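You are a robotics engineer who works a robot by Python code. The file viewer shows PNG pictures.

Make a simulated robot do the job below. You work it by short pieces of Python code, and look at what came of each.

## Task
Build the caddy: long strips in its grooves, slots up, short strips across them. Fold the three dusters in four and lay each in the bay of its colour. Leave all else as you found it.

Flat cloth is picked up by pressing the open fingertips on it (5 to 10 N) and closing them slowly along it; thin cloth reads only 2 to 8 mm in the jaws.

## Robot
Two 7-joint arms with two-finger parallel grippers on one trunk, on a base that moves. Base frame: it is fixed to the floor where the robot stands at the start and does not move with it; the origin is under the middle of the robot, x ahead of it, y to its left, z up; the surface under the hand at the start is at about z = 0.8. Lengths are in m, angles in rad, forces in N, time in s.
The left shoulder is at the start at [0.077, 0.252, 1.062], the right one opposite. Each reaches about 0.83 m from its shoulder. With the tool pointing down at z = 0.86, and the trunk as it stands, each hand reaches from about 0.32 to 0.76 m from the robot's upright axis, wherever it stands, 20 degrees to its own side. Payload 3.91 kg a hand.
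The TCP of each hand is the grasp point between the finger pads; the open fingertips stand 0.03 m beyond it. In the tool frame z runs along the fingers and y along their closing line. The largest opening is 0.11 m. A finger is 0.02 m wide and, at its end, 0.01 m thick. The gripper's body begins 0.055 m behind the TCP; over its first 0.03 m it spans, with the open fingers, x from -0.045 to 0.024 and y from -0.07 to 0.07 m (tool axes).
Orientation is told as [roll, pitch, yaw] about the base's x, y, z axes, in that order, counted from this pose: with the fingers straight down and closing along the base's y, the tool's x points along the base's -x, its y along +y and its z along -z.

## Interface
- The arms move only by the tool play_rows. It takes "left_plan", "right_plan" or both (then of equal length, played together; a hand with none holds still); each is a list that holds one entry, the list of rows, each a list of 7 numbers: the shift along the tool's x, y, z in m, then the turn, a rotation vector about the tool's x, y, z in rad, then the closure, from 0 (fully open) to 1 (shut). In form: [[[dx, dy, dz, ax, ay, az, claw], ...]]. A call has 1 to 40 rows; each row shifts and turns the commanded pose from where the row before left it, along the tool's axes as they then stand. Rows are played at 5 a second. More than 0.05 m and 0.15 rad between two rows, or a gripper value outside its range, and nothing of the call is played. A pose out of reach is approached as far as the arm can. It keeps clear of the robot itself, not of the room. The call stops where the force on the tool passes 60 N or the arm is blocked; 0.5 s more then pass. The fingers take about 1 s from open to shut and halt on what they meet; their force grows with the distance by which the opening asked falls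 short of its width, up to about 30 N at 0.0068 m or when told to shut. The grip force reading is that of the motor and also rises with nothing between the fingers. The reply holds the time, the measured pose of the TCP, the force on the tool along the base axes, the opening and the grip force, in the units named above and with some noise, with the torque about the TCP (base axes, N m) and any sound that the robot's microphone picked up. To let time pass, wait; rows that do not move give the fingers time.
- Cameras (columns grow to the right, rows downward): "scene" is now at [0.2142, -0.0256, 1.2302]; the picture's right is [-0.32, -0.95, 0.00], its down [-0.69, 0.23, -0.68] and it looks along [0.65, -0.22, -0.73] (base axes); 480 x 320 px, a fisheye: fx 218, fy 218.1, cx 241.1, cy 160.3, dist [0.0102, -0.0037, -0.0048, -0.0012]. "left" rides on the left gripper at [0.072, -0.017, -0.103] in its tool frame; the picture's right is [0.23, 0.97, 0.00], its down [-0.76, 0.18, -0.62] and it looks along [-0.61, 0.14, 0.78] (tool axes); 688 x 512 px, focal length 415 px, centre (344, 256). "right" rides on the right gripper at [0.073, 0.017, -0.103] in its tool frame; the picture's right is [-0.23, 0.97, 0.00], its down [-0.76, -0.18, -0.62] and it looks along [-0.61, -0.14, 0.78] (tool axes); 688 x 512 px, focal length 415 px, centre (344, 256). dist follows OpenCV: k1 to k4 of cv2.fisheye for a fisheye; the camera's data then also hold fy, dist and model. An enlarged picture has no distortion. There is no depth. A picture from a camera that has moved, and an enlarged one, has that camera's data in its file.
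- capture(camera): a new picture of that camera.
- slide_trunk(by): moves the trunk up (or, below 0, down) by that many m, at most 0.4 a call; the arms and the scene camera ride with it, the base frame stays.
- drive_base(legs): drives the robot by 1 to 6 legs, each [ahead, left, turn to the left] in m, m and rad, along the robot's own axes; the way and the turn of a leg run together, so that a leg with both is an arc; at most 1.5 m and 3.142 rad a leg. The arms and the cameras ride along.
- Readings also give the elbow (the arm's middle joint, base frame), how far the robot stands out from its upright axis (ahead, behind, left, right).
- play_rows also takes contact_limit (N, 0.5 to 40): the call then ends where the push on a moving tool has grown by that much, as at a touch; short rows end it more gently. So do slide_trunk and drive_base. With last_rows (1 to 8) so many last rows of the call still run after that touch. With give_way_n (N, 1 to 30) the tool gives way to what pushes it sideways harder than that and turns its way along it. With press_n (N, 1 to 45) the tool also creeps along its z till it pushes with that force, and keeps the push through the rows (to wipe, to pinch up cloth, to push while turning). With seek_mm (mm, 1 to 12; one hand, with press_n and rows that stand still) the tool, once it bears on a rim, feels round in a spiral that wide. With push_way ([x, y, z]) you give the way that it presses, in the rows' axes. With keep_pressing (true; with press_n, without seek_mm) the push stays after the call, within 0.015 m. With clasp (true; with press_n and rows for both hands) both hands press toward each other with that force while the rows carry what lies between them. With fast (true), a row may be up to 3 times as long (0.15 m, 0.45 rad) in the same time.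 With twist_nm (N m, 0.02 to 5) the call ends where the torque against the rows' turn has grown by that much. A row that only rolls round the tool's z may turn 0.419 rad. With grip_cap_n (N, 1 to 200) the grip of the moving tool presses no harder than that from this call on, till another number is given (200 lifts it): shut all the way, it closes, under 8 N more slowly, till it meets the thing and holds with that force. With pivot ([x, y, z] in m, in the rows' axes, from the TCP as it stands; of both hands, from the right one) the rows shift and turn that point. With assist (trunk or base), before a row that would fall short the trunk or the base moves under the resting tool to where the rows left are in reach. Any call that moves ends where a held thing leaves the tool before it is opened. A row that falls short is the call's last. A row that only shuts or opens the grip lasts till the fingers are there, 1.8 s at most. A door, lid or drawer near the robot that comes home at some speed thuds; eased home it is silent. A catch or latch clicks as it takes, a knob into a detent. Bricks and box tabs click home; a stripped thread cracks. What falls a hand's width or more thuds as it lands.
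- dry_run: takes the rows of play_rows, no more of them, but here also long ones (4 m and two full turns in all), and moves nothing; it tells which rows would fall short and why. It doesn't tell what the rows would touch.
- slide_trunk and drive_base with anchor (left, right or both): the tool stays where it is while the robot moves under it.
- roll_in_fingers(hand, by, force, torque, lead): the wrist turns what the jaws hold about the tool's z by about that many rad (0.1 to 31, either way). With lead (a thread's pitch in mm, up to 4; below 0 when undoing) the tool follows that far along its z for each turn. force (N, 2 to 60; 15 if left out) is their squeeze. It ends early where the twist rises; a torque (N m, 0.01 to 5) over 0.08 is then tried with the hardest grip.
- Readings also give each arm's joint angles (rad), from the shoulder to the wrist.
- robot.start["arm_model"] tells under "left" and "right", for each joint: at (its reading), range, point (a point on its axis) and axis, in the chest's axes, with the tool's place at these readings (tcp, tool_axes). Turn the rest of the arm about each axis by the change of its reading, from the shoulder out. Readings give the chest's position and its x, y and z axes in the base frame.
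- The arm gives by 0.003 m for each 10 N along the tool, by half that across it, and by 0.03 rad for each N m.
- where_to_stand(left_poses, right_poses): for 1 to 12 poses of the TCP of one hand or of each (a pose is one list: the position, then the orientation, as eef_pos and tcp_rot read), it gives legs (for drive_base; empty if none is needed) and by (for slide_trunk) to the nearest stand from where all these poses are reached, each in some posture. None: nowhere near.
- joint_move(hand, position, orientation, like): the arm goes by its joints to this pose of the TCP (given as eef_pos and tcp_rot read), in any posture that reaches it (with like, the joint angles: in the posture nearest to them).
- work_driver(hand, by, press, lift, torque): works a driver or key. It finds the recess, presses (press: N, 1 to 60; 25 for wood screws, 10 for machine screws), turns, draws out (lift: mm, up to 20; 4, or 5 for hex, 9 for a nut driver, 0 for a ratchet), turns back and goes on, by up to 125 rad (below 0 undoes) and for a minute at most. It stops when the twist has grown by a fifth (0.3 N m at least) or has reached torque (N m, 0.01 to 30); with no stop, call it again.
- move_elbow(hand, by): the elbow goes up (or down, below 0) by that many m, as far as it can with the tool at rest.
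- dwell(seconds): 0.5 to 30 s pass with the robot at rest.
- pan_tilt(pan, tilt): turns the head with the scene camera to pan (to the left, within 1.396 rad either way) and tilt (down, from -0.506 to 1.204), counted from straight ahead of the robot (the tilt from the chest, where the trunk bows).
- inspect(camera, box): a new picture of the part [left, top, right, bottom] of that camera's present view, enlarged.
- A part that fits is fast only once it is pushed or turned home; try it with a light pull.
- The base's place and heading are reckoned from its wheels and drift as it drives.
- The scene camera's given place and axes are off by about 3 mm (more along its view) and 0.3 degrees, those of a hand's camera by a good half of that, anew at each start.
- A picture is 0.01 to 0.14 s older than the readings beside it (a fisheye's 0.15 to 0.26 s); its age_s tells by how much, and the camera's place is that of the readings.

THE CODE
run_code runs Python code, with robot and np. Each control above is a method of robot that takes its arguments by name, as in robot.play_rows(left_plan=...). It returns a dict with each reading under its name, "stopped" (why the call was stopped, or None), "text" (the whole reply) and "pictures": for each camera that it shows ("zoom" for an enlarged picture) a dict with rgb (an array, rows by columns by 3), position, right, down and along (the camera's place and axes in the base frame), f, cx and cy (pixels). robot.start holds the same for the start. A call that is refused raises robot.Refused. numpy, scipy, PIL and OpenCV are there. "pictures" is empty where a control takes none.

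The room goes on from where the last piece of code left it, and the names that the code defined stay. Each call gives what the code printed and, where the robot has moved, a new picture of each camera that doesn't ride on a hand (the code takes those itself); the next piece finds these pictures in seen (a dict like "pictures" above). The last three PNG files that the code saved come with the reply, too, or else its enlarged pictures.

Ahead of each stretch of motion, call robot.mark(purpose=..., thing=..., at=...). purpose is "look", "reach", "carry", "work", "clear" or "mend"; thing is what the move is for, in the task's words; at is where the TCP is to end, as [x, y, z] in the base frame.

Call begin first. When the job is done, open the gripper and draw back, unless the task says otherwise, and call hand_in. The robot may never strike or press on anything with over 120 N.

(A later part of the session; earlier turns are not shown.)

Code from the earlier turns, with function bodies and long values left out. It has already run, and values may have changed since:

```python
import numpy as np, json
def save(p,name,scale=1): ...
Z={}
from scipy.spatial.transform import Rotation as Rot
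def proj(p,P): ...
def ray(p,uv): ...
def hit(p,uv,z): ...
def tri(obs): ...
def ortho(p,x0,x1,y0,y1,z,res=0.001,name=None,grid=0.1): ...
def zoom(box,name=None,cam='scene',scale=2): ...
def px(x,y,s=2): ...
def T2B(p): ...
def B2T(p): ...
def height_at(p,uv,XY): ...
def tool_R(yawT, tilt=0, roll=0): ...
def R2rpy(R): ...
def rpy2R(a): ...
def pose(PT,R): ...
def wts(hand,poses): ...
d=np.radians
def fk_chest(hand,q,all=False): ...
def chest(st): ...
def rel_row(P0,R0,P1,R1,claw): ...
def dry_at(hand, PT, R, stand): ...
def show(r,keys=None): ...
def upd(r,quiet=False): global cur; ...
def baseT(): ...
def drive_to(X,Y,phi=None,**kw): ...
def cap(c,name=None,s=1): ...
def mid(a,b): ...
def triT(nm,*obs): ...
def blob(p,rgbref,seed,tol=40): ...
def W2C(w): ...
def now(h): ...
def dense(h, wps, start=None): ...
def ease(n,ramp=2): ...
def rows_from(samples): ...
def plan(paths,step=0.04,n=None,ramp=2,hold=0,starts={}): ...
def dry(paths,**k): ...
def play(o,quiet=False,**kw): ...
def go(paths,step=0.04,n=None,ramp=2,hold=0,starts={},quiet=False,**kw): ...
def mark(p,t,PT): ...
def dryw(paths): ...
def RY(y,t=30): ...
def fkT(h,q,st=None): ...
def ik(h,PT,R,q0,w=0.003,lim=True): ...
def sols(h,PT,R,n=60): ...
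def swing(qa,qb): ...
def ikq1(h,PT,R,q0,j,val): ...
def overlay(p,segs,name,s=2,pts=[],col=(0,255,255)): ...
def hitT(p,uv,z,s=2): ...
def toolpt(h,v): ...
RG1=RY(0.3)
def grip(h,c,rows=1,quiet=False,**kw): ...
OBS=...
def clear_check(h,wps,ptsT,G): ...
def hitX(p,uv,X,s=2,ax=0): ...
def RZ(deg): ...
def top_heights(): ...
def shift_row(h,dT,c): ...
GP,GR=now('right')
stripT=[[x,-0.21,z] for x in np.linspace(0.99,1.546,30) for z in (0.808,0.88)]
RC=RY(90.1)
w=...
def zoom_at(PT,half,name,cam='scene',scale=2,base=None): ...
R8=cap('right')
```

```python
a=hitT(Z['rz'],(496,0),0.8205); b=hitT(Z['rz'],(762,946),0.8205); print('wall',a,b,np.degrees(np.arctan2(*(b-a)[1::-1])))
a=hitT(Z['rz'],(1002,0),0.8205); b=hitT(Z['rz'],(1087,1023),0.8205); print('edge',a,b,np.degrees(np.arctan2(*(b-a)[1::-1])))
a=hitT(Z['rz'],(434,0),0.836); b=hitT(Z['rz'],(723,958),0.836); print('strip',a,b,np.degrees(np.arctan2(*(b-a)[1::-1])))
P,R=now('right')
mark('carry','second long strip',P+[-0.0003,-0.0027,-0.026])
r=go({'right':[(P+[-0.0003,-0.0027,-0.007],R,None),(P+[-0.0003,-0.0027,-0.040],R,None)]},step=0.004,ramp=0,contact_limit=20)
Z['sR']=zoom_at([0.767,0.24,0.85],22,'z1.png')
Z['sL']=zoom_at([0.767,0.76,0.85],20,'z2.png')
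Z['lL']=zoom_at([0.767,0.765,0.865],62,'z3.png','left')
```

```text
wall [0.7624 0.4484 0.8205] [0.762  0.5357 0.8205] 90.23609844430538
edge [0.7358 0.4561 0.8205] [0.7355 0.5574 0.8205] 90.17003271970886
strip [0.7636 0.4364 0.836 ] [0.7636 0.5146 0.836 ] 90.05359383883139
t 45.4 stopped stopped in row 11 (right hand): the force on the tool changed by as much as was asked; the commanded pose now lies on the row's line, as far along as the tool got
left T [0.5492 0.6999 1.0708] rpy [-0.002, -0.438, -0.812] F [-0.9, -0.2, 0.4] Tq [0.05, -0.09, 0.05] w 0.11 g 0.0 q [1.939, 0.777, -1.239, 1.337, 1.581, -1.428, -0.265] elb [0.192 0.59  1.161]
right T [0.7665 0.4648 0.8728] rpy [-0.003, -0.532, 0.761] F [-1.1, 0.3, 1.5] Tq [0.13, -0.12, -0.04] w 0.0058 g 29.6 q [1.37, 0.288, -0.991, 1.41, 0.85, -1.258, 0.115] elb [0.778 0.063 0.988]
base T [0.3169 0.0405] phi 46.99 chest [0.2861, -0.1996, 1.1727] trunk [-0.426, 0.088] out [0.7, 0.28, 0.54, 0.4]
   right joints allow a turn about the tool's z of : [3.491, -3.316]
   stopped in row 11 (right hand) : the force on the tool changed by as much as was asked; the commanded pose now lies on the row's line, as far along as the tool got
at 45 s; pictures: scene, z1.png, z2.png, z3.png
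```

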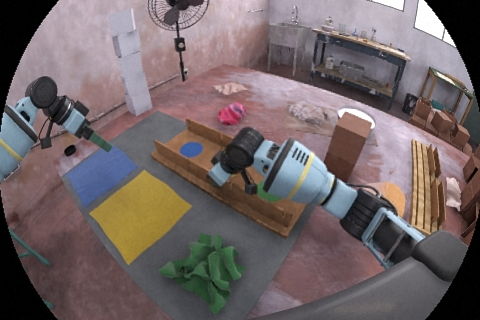

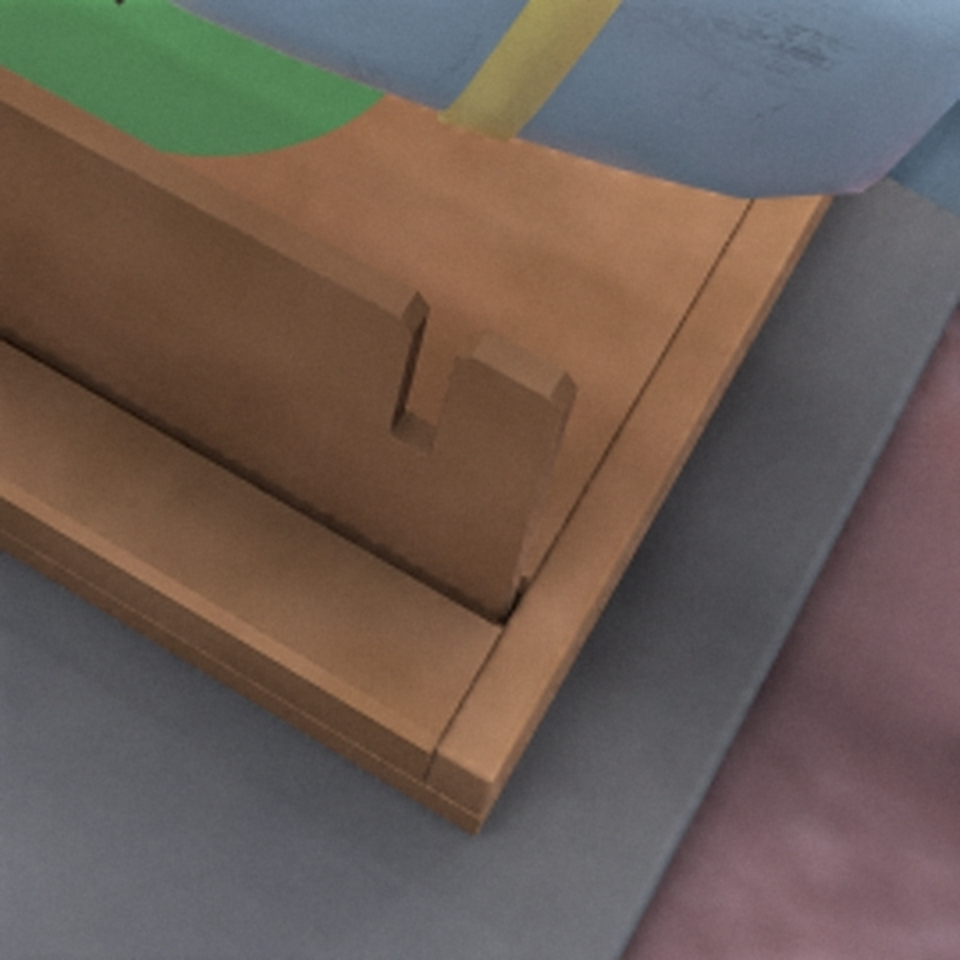

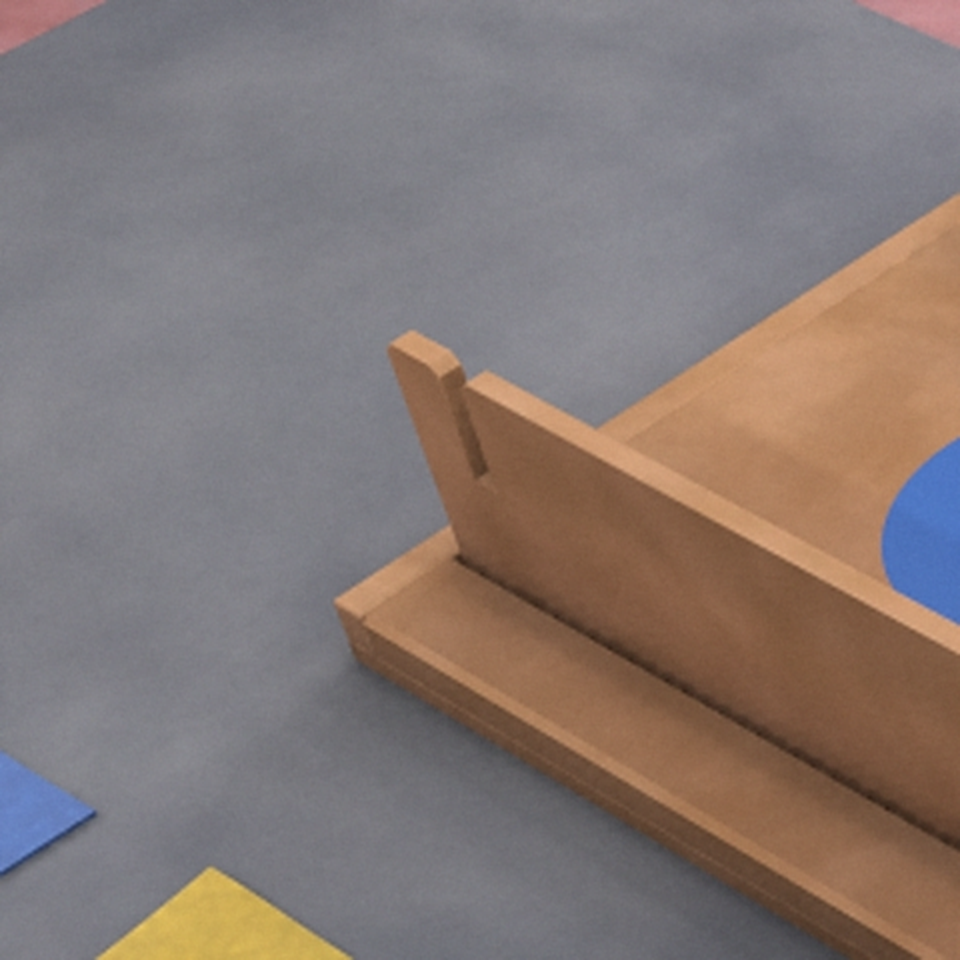

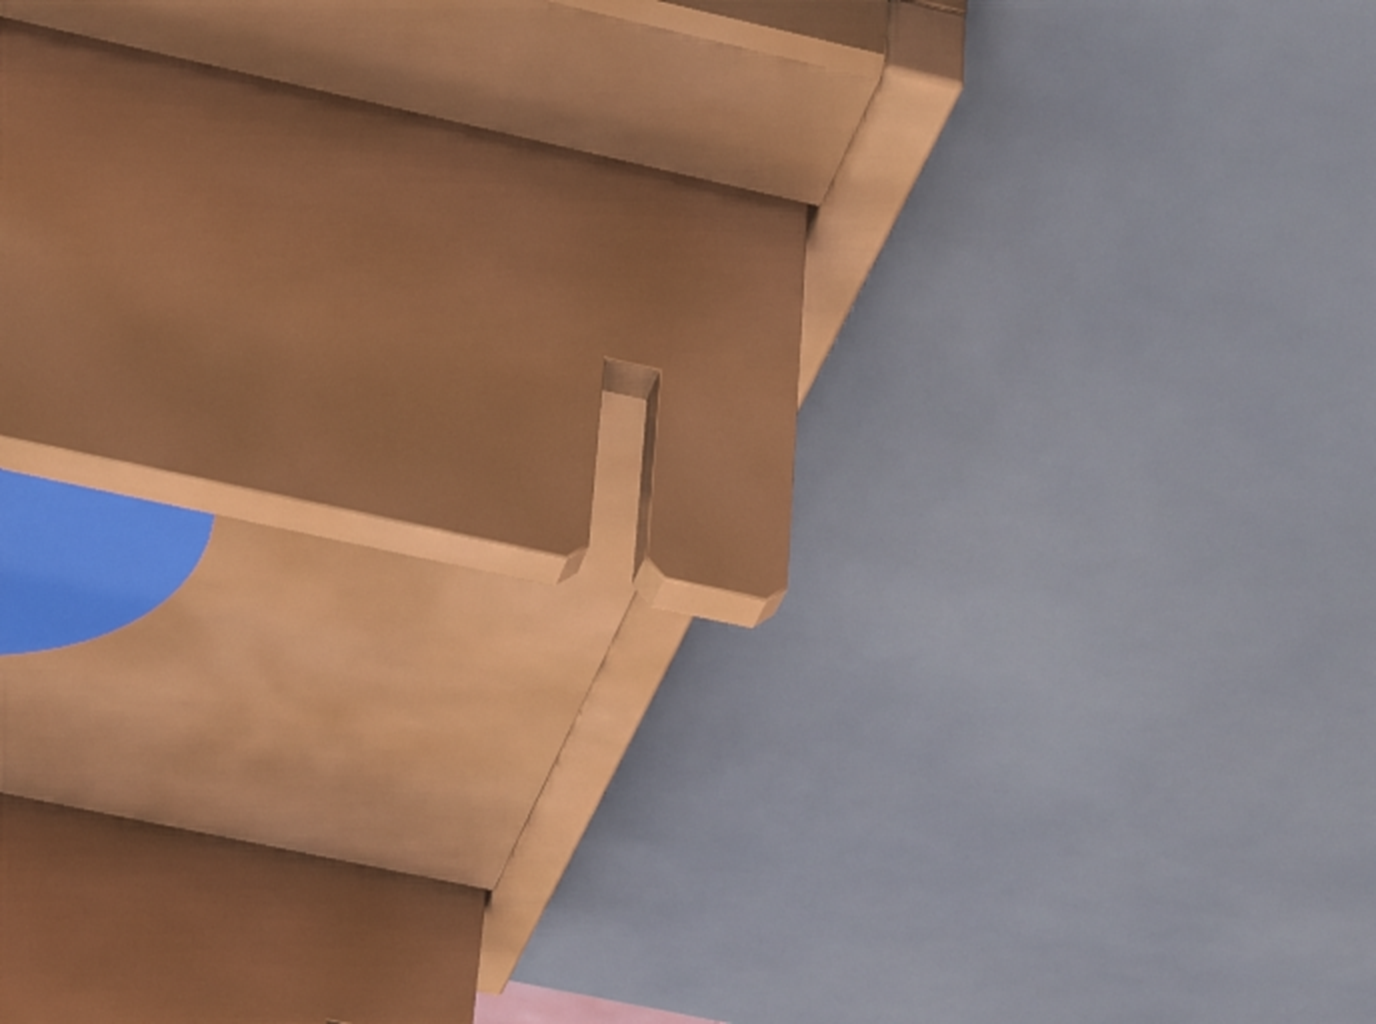

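```python
A=triT('slot bottom L',(Z['lL'],px(661,370)),(Z['sL'],px(476,479)))
A=triT('top L',(Z['lL'],px(765,599)),(Z['sL'],px(394,341)))
G=triT('groove L',(Z['lL'],px(818,206)),(Z['sL'],px(455,558)))
print('L top above base',A[2]-G[2],'X off',A[0]-G[0])
g=hitT(Z['sR'],(504,625),0.827); print(g)
for dx in [0.0015,0.0025,0.0035]:
    print(dx,'R top',hitX(Z['sR'],(551,400),g[0]+dx)[2]-0.827,'slot bottom',hitX(Z['sR'],(429,456),g[0]+dx)[2]-0.827)
g=hitT(Z['sL'],(455,558),0.827)
for dx in [0.0015,0.0025,0.0035]:
    print(dx,'L top',hitX(Z['sL'],(394,341),g[0]+dx)[2]-0.827,'slot bottom',hitX(Z['sL'],(476,479),g[0]+dx)[2]-0.827)
```

```text
slot bottom L [0.7581 0.758  0.8557] [array([ 1. , 13.2]), array([-0.6,  7.3])]
top L [0.7591 0.773  0.8855] [array([ 1.3, 12.9]), array([-0.1,  7.3])]
groove L [0.7564 0.7761 0.8256] [array([ 0.6, 13. ]), array([-0.9,  7.1])]
L top above base 0.05990411644348481 X off 0.0026623728136890845
[0.7612 0.2263 0.827 ]
0.0015 R top 0.05925336222174882 slot bottom 0.0297342633139146
0.0025 R top 0.05777300340739577 slot bottom 0.028158813262530114
0.0035 R top 0.05629264459304273 slot bottom 0.026583363211145628
0.0015 L top 0.06131241493025963 slot bottom 0.0302324561220787
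0.0025 L top 0.05982758737121996 slot bottom 0.028646755051104922
0.0035 L top 0.05834275981218018 slot bottom 0.027061053980131033
at 45 s; pictures: none, as the robot has not moved
```

```python
mark('clear','second long strip',now('right')[0])
grip('right',W2C(0.022),quiet=True)
P,R=now('right'); RS=RY(0.25,15)
w=[(P+[0,-0.008,0.06],R,None),([0.83,0.38,1.05],RY(80,28),None),([0.98,0.14,1.115],RY(48,23),None),([1.09,-0.16,1.03],RY(8,17),None),([1.113,-0.24,0.95],RS,None),([1.118,-0.245,0.925],RS,None)]
hand_pts=[toolpt('right',v) for v in [(0,0,0.03),(0.024,0.08,-0.055),(0.024,-0.08,-0.055),(-0.045,0.08,-0.055),(-0.045,-0.08,-0.055),(0.095,0.017,-0.09)]]
clear_check('right',w,hand_pts,(P,R))
o=dry({'right':w},step=0.042)
mark('reach','first short strip',[1.118,-0.245,0.925])
play(o)
R9=cap('right','right.png',1.5)
```

```text
{'small': np.float64(0.068), 'stack1': np.float64(0.105), 'stack3': np.float64(0.095), 'sponge': np.float64(0.113), 'bowl': np.float64(0.33), 'farstrip': np.float64(0.088)}
rows 25
every row is in reach
t 51.5 stopped None
left T [0.5497 0.6998 1.0699] rpy [-0.002, -0.438, -0.812] F [-0.7, 0.0, 0.2] Tq [0.03, -0.07, 0.03] w 0.11 g 0.1 q [1.937, 0.777, -1.239, 1.339, 1.581, -1.426, -0.265] elb [0.192 0.59  1.161]
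right T [ 1.1176 -0.2458  0.9235] rpy [0.002, -0.262, -0.806] F [-0.2, 0.0, 0.3] Tq [0.01, -0.02, 0.01] w 0.0218 g 0.0 q [1.11, 1.71, -1.051, 1.237, 1.7, -1.028, 0.372] elb [ 0.78  -0.318  1.19 ]
base T [0.3169 0.0404] phi 46.99 chest [0.2862, -0.1998, 1.173] trunk [-0.426, 0.088] out [0.7, 0.28, 0.54, 0.82]
   right joints allow a turn about the tool's z of : [2.618, -3.316]
at 51 s; pictures: scene, right.png
```

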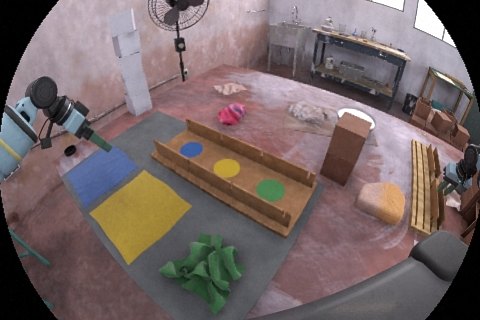

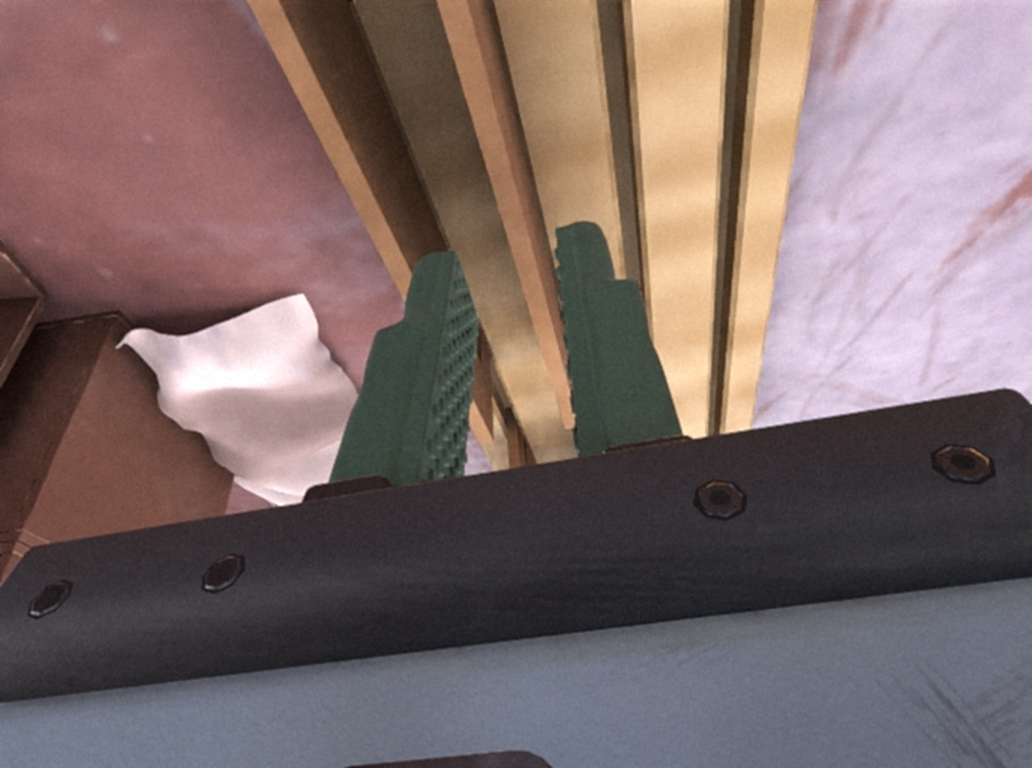

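```python
z=0.869
print(hitT(R9,mid((438,0),(468,0)),z,1.5),hitT(R9,(568,429),z,1.5),'4n',hitT(R9,mid((247,0),(279,0)),z,1.5),hitT(R9,(489,444),z,1.5))
Z['a']=zoom([290,230,420,320],'z1.png','right')
dryw({'right':[([1.129,-0.2455,0.862],RS,None),([1.125,-0.2455,0.95],RS,None),([0.92,-0.1,1.0],RS,None),([0.853,0.2,0.99],RS,None),([0.853,0.243,0.93],RS,None),([0.853,0.243,0.877],RS,None)]})
dryw({'right':[([1.129,-0.2455,0.862],RS,None),([1.125,-0.2455,0.95],RS,None),([0.92,-0.1,1.0],RS,None),([0.853,0.2,0.99],RS,None),([0.853,0.414,0.96],RS,None),([0.853,0.414,0.877],RS,None)]})
```

```text
[ 1.0704 -0.2442  0.869 ] [ 1.234  -0.2454  0.869 ] 4n [ 1.0617 -0.28    0.869 ] [ 1.2354 -0.2788  0.869 ]
every row is in reach
every row is in reach
at 51 s; pictures: scene, z1.png
```

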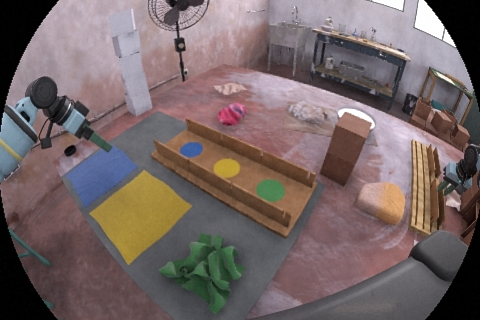

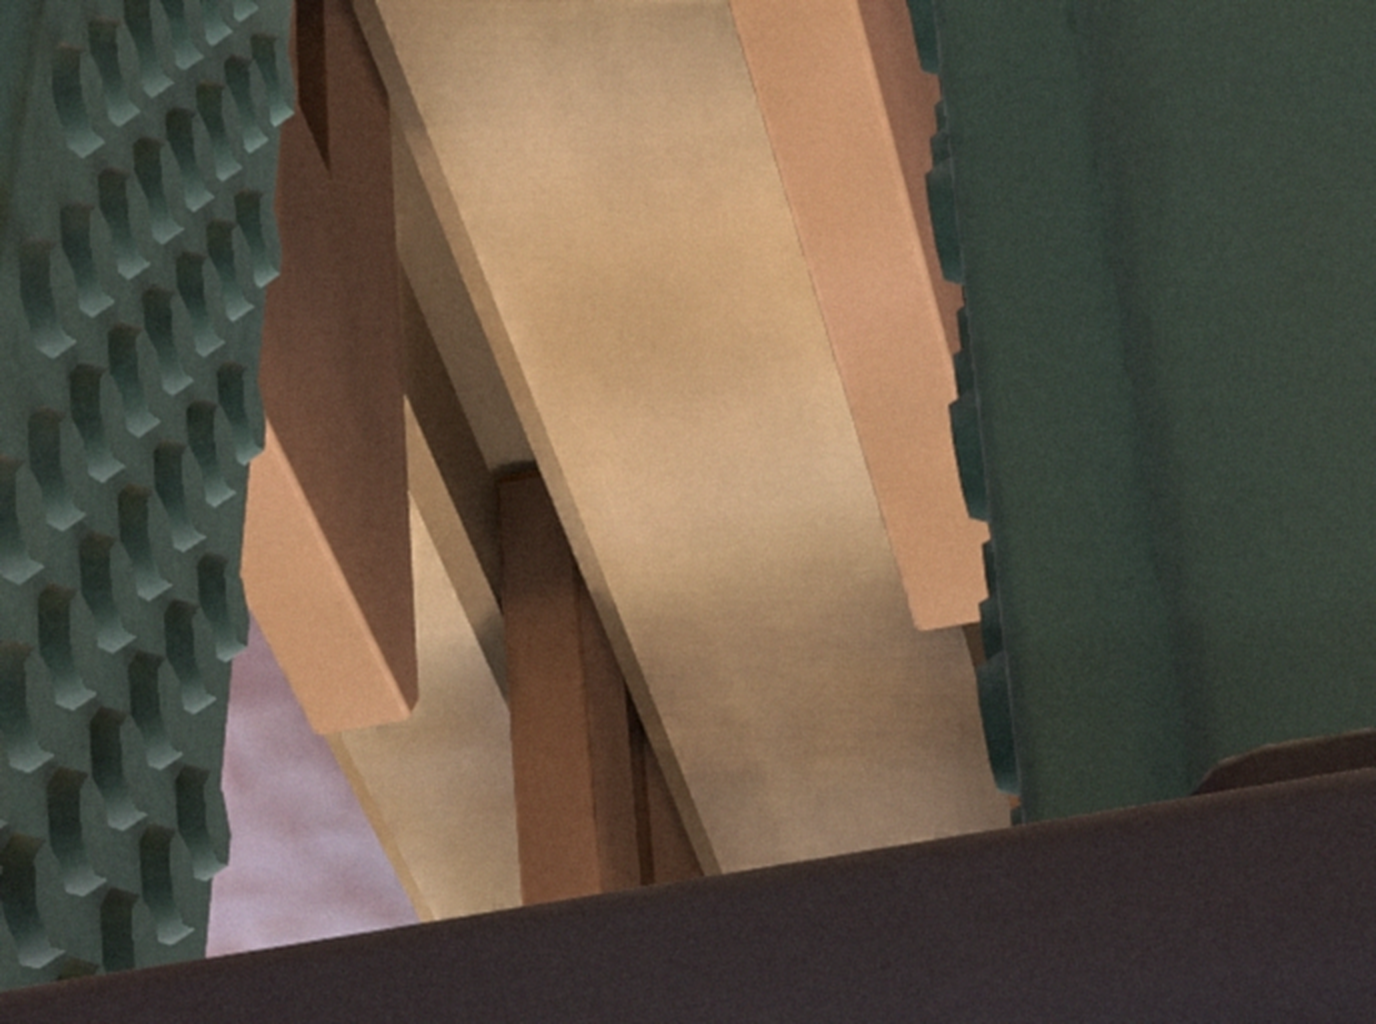

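```python
mark('reach','first short strip',[1.131,-0.2447,0.864])
go({'right':[([1.124,-0.2447,0.895],RS,None),([1.131,-0.2447,0.864],RS,None)]},step=0.025,quiet=True)
grip('right',1.0)
GP,GR=now('right')
stripT=[[x,GP[1],z] for x in np.linspace(1.025,1.237,12) for z in (0.808,0.869)]
OBS['nearstrip']=([0.762,0.22,0.8],[0.772,0.78,0.885])
RP=RY(0.15,15)
w=[(GP+[-0.001,0,0.03],RS,None),([1.10,-0.23,0.965],RS,None),([0.92,-0.06,1.0],RS,None),([0.858,0.2,1.0],RP,None),([0.853,0.385,0.985],RP,None),([0.853,0.4115,0.948],RP,None)]
clear_check('right',w,stripT,(GP,GR))
o=dry({'right':w},step=0.04,ramp=3,hold=1)
```

```text
t 53.2 stopped None
left T [0.5497 0.6996 1.0698] rpy [-0.002, -0.438, -0.812] F [-0.8, -0.1, 0.4] Tq [0.05, -0.09, 0.04] w 0.11 g 0.1 q [1.937, 0.777, -1.239, 1.339, 1.581, -1.426, -0.265] elb [0.192 0.59  1.161]
right T [ 1.1306 -0.2447  0.8644] rpy [0.0, -0.262, -0.813] F [-0.8, -0.5, 0.3] Tq [0.02, -0.01, 0.07] w 0.0056 g 29.6 q [1.065, 1.585, -1.082, 1.098, 1.7, -0.941, 0.333] elb [ 0.797 -0.299  1.156]
base T [0.3169 0.0404] phi 46.99 chest [0.2862, -0.1999, 1.173] trunk [-0.426, 0.088] out [0.7, 0.28, 0.54, 0.83]
   left_mean force : [-0.75, -0.06, 0.38]
   right_mean force : [-0.44, -0.27, 0.3]
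   right joints allow a turn about the tool's z of : [2.618, -3.316]
{'small': np.float64(0.061), 'stack1': np.float64(0.18), 'stack3': np.float64(0.175), 'sponge': np.float64(0.062), 'bowl': np.float64(0.327), 'farstrip': np.float64(0.007), 'nearstrip': np.float64(0.007)}
rows 26
every row is in reach
at 53 s; pictures: scene
```

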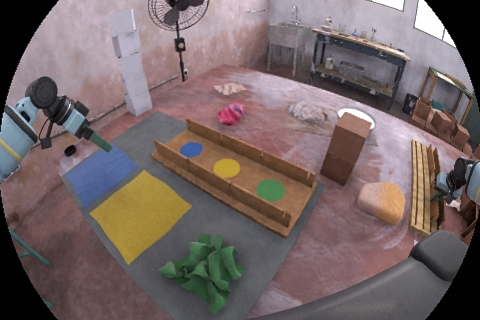

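```python
mark('carry','first short strip',[0.853,0.4115,0.948])
play(o)
Z['sN']=zoom_at([0.767,0.412,0.89],20,'z1.png')
Z['sF']=zoom_at([0.939,0.412,0.89],20,'z2.png')
L5=cap('left','z3.png',1.5)
```

```text
t 58.8 stopped None
left T [0.5497 0.6996 1.0699] rpy [-0.002, -0.438, -0.812] F [-0.6, 0.1, 0.3] Tq [0.01, -0.07, 0.02] w 0.11 g 0.1 q [1.937, 0.777, -1.241, 1.337, 1.581, -1.426, -0.265] elb [0.192 0.59  1.161]
right T [0.8545 0.4121 0.9481] rpy [0.004, -0.265, -0.81] F [-0.5, 0.0, -0.2] Tq [0.0, -0.06, 0.01] w 0.0055 g 30.0 q [1.817, 0.284, -1.37, 1.166, 1.094, -1.665, 1.648] elb [0.807 0.103 1.115]
base T [0.3169 0.0404] phi 46.99 chest [0.2862, -0.1998, 1.1731] trunk [-0.426, 0.088] out [0.7, 0.28, 0.54, 0.39]
   right joints allow a turn about the tool's z of : [1.396, -4.712]
at 59 s; pictures: scene, z1.png, z2.png, z3.png
```

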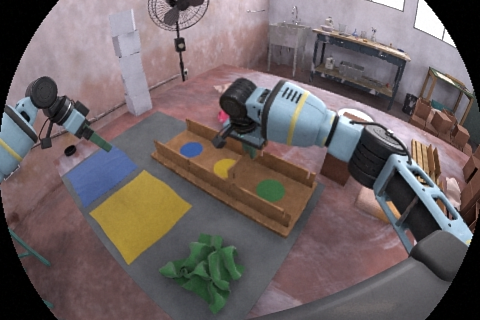

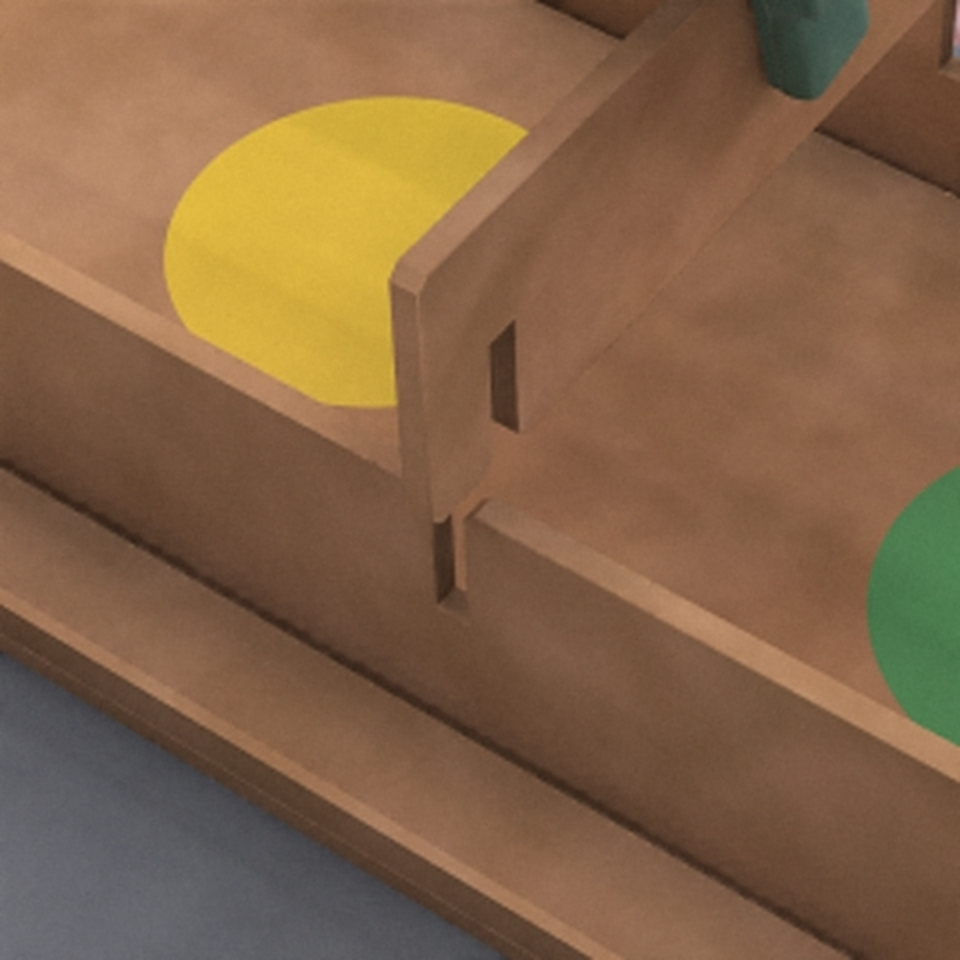

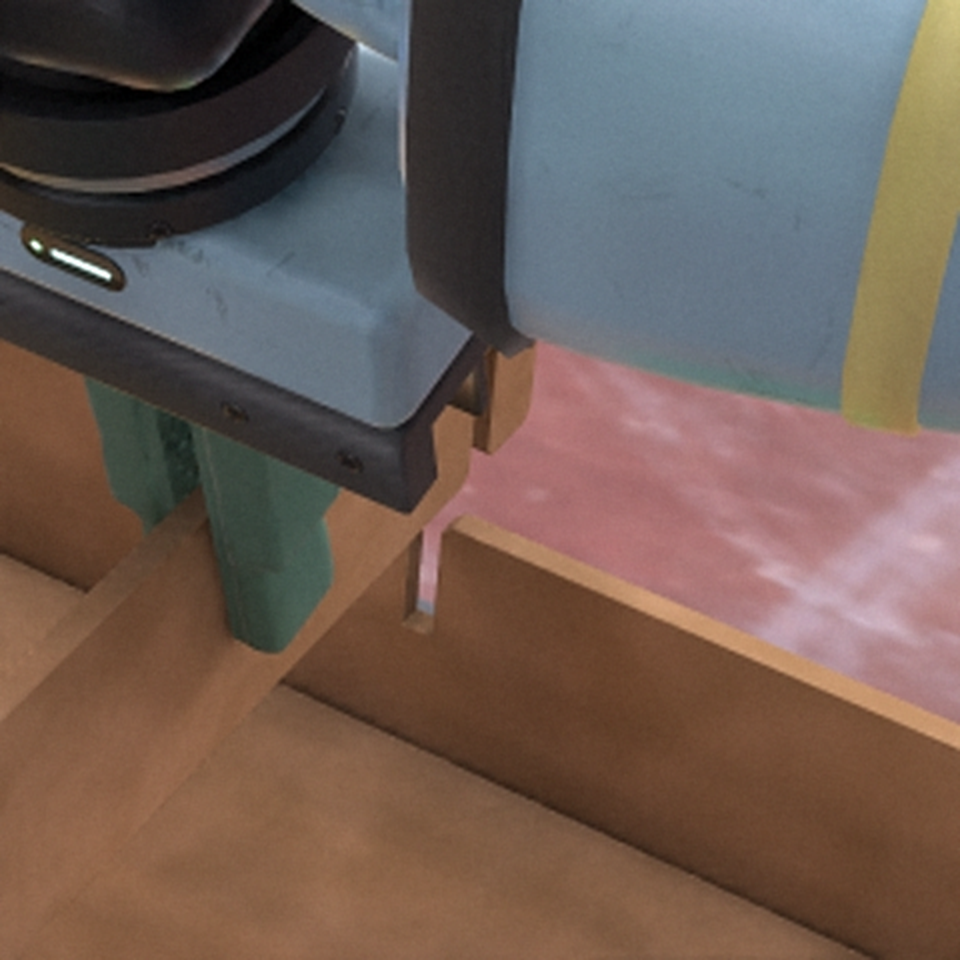

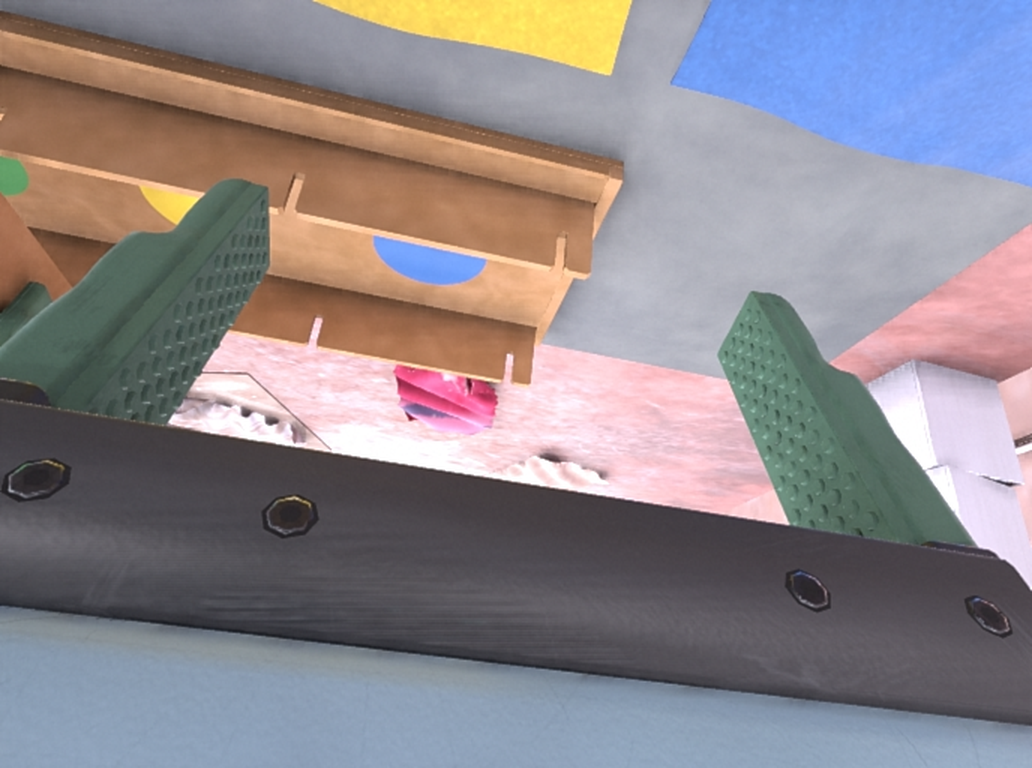

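```python
R10=cap('right','z1.png',2)
zt_l=0.887
print('near long slot: bottom-left-front',hitX(Z['sN'],(437,604),0.7626),'bottom right front',hitX(Z['sN'],(467,622),0.7626),'top right flat',hitT(Z['sN'],(478,522),zt_l),hitT(Z['sN'],(492,503),zt_l))
print('far long slot',hitX(Z['sF'],(404,624),0.9325),hitX(Z['sF'],(428,633),0.9325),hitT(Z['sF'],(452,529),zt_l),hitT(Z['sF'],(463,516),zt_l))
for Y in [0.410,0.413,0.416]:
    print(Y,'short slot top corners',hitX(Z['sN'],(490,346),Y,ax=1),hitX(Z['sN'],(515,320),Y,ax=1),'far wall bottom',hitX(Z['sN'],(518,433),Y,ax=1),'top near',hitX(Z['sN'],(429,272),Y,ax=1),'| far slot far wall bottom',hitX(Z['sF'],(488,452),Y,ax=1))
```

```text
near long slot: bottom-left-front [0.7626 0.4216 0.856 ] bottom right front [0.7626 0.415  0.8557] top right flat [0.761  0.4104 0.887 ] [0.7657 0.4109 0.887 ]
far long slot [0.9325 0.4223 0.8558] [0.9325 0.4166 0.8563] [0.9312 0.4127 0.887 ] [0.9358 0.413  0.887 ]
0.41 short slot top corners [0.7654 0.41   0.9263] [0.7722 0.41   0.9265] far wall bottom [0.7722 0.41   0.8993] top near [0.751  0.41   0.9552] | far slot far wall bottom [0.938  0.41   0.9033]
0.413 short slot top corners [0.7693 0.413  0.9211] [0.7761 0.413  0.9214] far wall bottom [0.7761 0.413  0.8938] top near [0.7546 0.413  0.9505] | far slot far wall bottom [0.9439 0.413  0.8978]
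0.416 short slot top corners [0.7731 0.416  0.916 ] [0.78   0.416  0.9163] far wall bottom [0.78   0.416  0.8884] top near [0.7582 0.416  0.9457] | far slot far wall bottom [0.9499 0.416  0.8924]
at 59 s; pictures: z1.png
```

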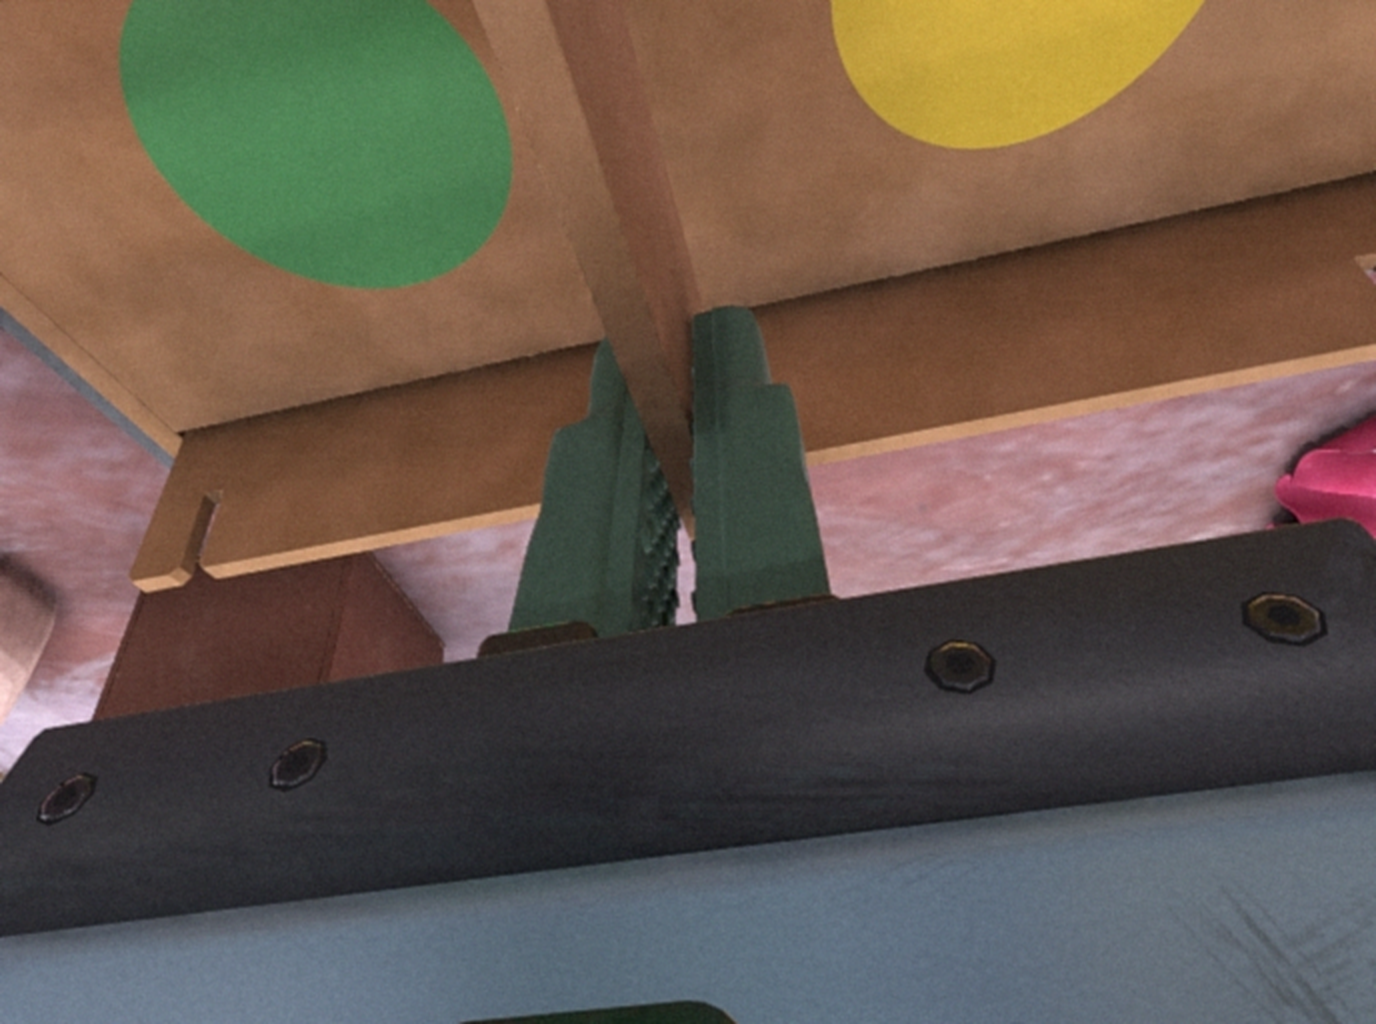

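```python
def circ(p,seed,z,tol=30):
    cc=blob(p,None,seed,tol); H,W=p['rgb'].shape[:2]
    cc=cc[(cc[:,1]>1)&(cc[:,0]>1)&(cc[:,0]<W-2)]; P=np.array([B2T(hit(p,uv,z)) for uv in cc])[:,:2]
    for it in range(3):
        s=np.linalg.lstsq(np.c_[2*P,np.ones(len(P))],(P**2).sum(1),rcond=None)[0]; r=np.sqrt(s[2]+s[:2]@s[:2])
        e=np.abs(np.linalg.norm(P-s[:2],axis=1)-r); P=P[e<max(0.0005,np.percentile(e,80))]
    return s[:2],r
P,R=now('right'); print(P,B2T(R[:,1]),B2T(R[:,2]))
for z in [0.821,0.823,0.825]:
    g,rg=circ(R10,(160,70),z); y,ry=circ(R10,(500,25),z); print(z,g,rg,y,ry,(g+y)/2,y-g)
    a=hitT(R10,(181,433),z); b=hitT(R10,(1375,171),z); print('  groove edge',a,b,np.degrees(np.arctan2(*(b-a)[1::-1])))
    X=a[0]+0.002
    s1=hitX(R10,(222,490),X); s3=hitX(R10,(1354,257),b[0]+0.002); print('  slot1 left wall',s1,'slot3 right wall',s3,(s1+s3)/2,s3-s1)
    print('  top',hitT(R10,(300,554),z+0.06),hitT(R10,(1375,346),z+0.06))
print('strip top edges',hitT(R10,(472,0),P[2]+0.005),hitT(R10,(612,345),P[2]+0.005),'bottom left',hitT(R10,(622,0),P[2]-0.055),hitT(R10,(698,310),P[2]-0.055))
```

```text
[0.8545 0.4121 0.9481] [-0.0052  1.      0.0039] [ 0.2619  0.0051 -0.9651]
0.821 [0.8502 0.3275] 0.045218131361277024 [0.8495 0.5022] 0.04544323367690551 [0.8498 0.4148] [-0.0007  0.1747]
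  groove edge [0.9331 0.2204 0.821 ] [0.9307 0.6056 0.821 ] 90.3537284468416
  slot1 left wall [0.9351 0.244  0.8505] slot3 right wall [0.9327 0.5859 0.8512] [0.9339 0.4149 0.8508] [-0.0024  0.3419  0.0007]
  top [0.9378 0.2777 0.881 ] [0.9352 0.5769 0.881 ]
0.823 [0.8493 0.3285] 0.04478229395055959 [0.8486 0.5015] 0.04500522660532533 [0.8489 0.415 ] [-0.0006  0.173 ]
  groove edge [0.9314 0.2224 0.823 ] [0.929  0.6039 0.823 ] 90.35372844684163
  slot1 left wall [0.9334 0.2457 0.8522] slot3 right wall [0.931  0.5844 0.8529] [0.9322 0.4151 0.8525] [-0.0024  0.3386  0.0007]
  top [0.9354 0.2797 0.883 ] [0.9328 0.5749 0.883 ]
0.825 [0.8484 0.3294] 0.044346456539855285 [0.8477 0.5008] 0.04456721953372343 [0.848  0.4151] [-0.0006  0.1713]
  groove edge [0.9297 0.2244 0.825 ] [0.9274 0.6023 0.825 ] 90.35372844684161
  slot1 left wall [0.9317 0.2475 0.8539] slot3 right wall [0.9294 0.5829 0.8546] [0.9305 0.4152 0.8542] [-0.0023  0.3354  0.0006]
  top [0.9329 0.2818 0.885 ] [0.9304 0.5729 0.885 ]
strip top edges [0.7826 0.4104 0.9531] [0.8214 0.4107 0.9531] bottom left [0.8086 0.4165 0.8931] [0.8686 0.4154 0.8931]
at 59 s; pictures: none, as the robot has not moved
```

```python
P,R=now('right'); R1=Rot.from_rotvec(T2B([0,1,0])*d(0.4)).as_matrix()@R
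D=np.array([-0.007,0.002,0])
mark('carry','first short strip',P+D+[0,0,-0.068])
r=go({'right':[(P+D+[0,0,-0.003],R1,None),(P+D+[0,0,-0.082],R1,None)]},step=0.005,ramp=0,contact_limit=15)
Z['sN']=zoom_at([0.767,0.412,0.87],20,'z1.png')
R11=cap('right','z2.png',1.5)
```

```text
t 64.2 stopped stopped in row 24 (right hand): the force on the tool changed by as much as was asked; the commanded pose now lies on the row's line, as far along as the tool got
left T [0.5494 0.6995 1.0702] rpy [-0.002, -0.438, -0.812] F [-0.6, 0.0, 0.4] Tq [0.02, -0.07, 0.02] w 0.11 g 0.0 q [1.937, 0.777, -1.239, 1.337, 1.581, -1.426, -0.265] elb [0.192 0.59  1.161]
right T [0.8476 0.4143 0.8804] rpy [0.003, -0.26, -0.815] F [-0.8, -0.5, 2.7] Tq [-0.02, -0.09, 0.01] w 0.0055 g 29.9 q [1.721, 0.257, -1.408, 1.115, 1.038, -1.557, 1.663] elb [0.797 0.106 1.082]
base T [0.3168 0.0405] phi 46.99 chest [0.2858, -0.1998, 1.1731] trunk [-0.426, 0.088] out [0.7, 0.28, 0.54, 0.38]
   right joints allow a turn about the tool's z of : [1.396, -4.712]
   stopped in row 24 (right hand) : the force on the tool changed by as much as was asked; the commanded pose now lies on the row's line, as far along as the tool got
at 64 s; pictures: scene, z1.png, z2.png
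```

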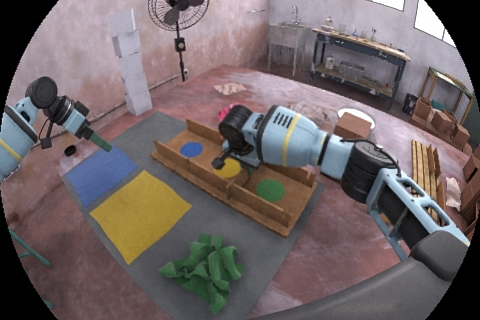

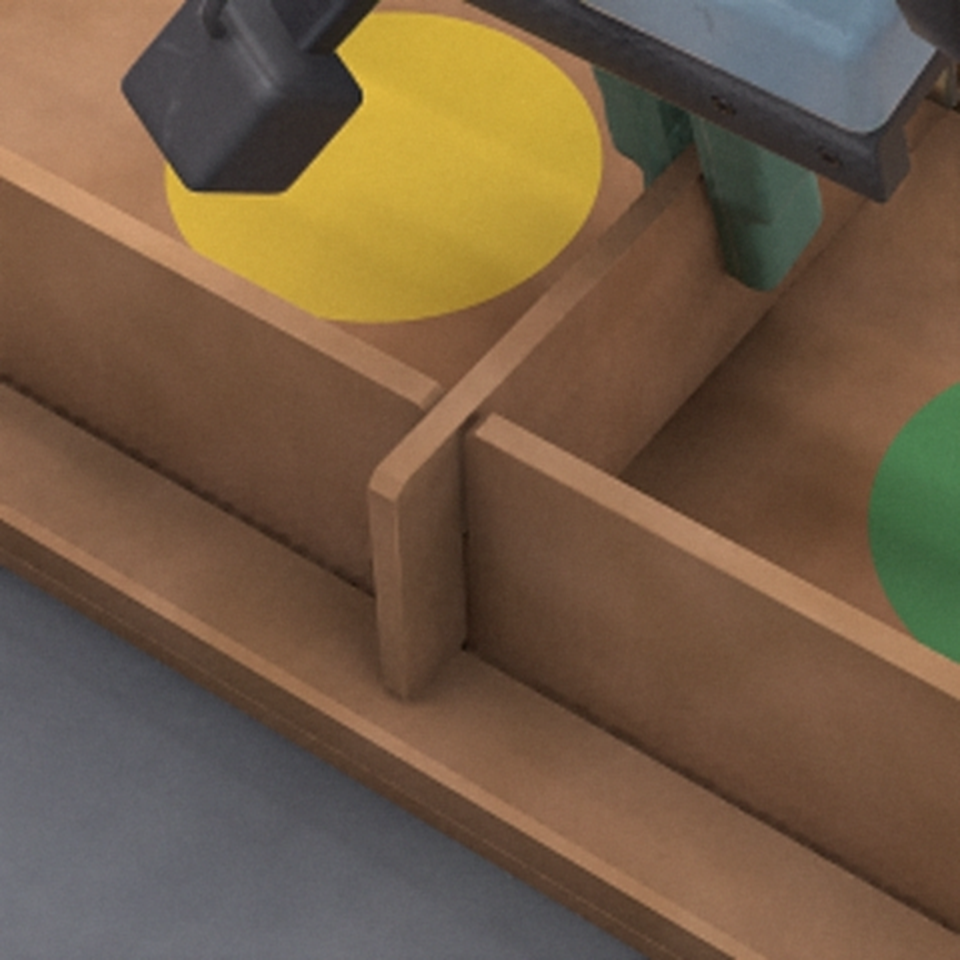

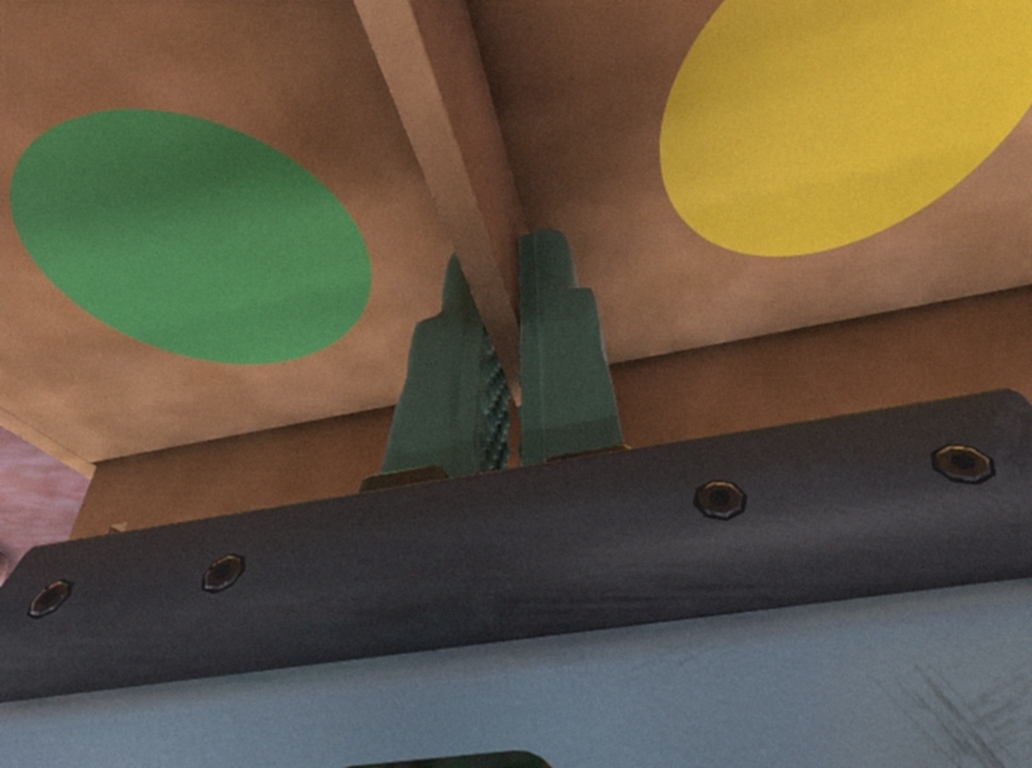

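```python
mark('clear','first short strip',now('right')[0])
grip('right',W2C(0.022),quiet=True)
P,R=now('right')
w=[(P+[0,0,0.05],R,None),([0.855,0.33,0.975],RP,None),([0.875,0.08,0.985],RS,None),([0.97,-0.15,0.975],RS,None),([1.10,-0.272,0.94],RS,None),([1.123,-0.2797,0.90],RS,None),([1.132,-0.2797,0.864],RS,None)]
hand_pts=[toolpt('right',v) for v in [(0,0,0.03),(0.024,0.08,-0.055),(0.024,-0.08,-0.055),(-0.045,0.08,-0.055),(-0.045,-0.08,-0.055),(0.095,0.017,-0.09),(-0.05,0.06,-0.2)]]
clear_check('right',w,hand_pts,(P,R))
o=dry({'right':w},step=0.04,ramp=3)
mark('reach','second short strip',[1.132,-0.2797,0.864])
play(o)
R12=cap('right','right.png',1.5)
```

```text
{'small': np.float64(0.121), 'stack1': np.float64(0.072), 'stack3': np.float64(0.06), 'sponge': np.float64(0.07), 'bowl': np.float64(0.333), 'farstrip': np.float64(0.079), 'nearstrip': np.float64(0.056)}
rows 28
every row is in reach
t 70.8 stopped None
left T [0.5496 0.6997 1.0699] rpy [-0.002, -0.438, -0.812] F [-0.5, -0.2, 0.6] Tq [0.06, -0.04, 0.03] w 0.11 g 0.1 q [1.934, 0.777, -1.241, 1.337, 1.58, -1.424, -0.267] elb [0.192 0.59  1.162]
right T [ 1.1335 -0.2794  0.8633] rpy [-0.002, -0.26, -0.813] F [-0.2, 0.0, 0.3] Tq [-0.01, -0.01, 0.01] w 0.0225 g 0.0 q [1.503, 1.583, -1.553, 0.993, 1.789, -0.93, 0.199] elb [ 0.796 -0.3    1.154]
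base T [0.3169 0.0404] phi 46.99 chest [0.2862, -0.1999, 1.1741] trunk [-0.426, 0.088] out [0.7, 0.28, 0.54, 0.86]
   right joints allow a turn about the tool's z of : [2.793, -3.142]
at 71 s; pictures: scene, right.png
```

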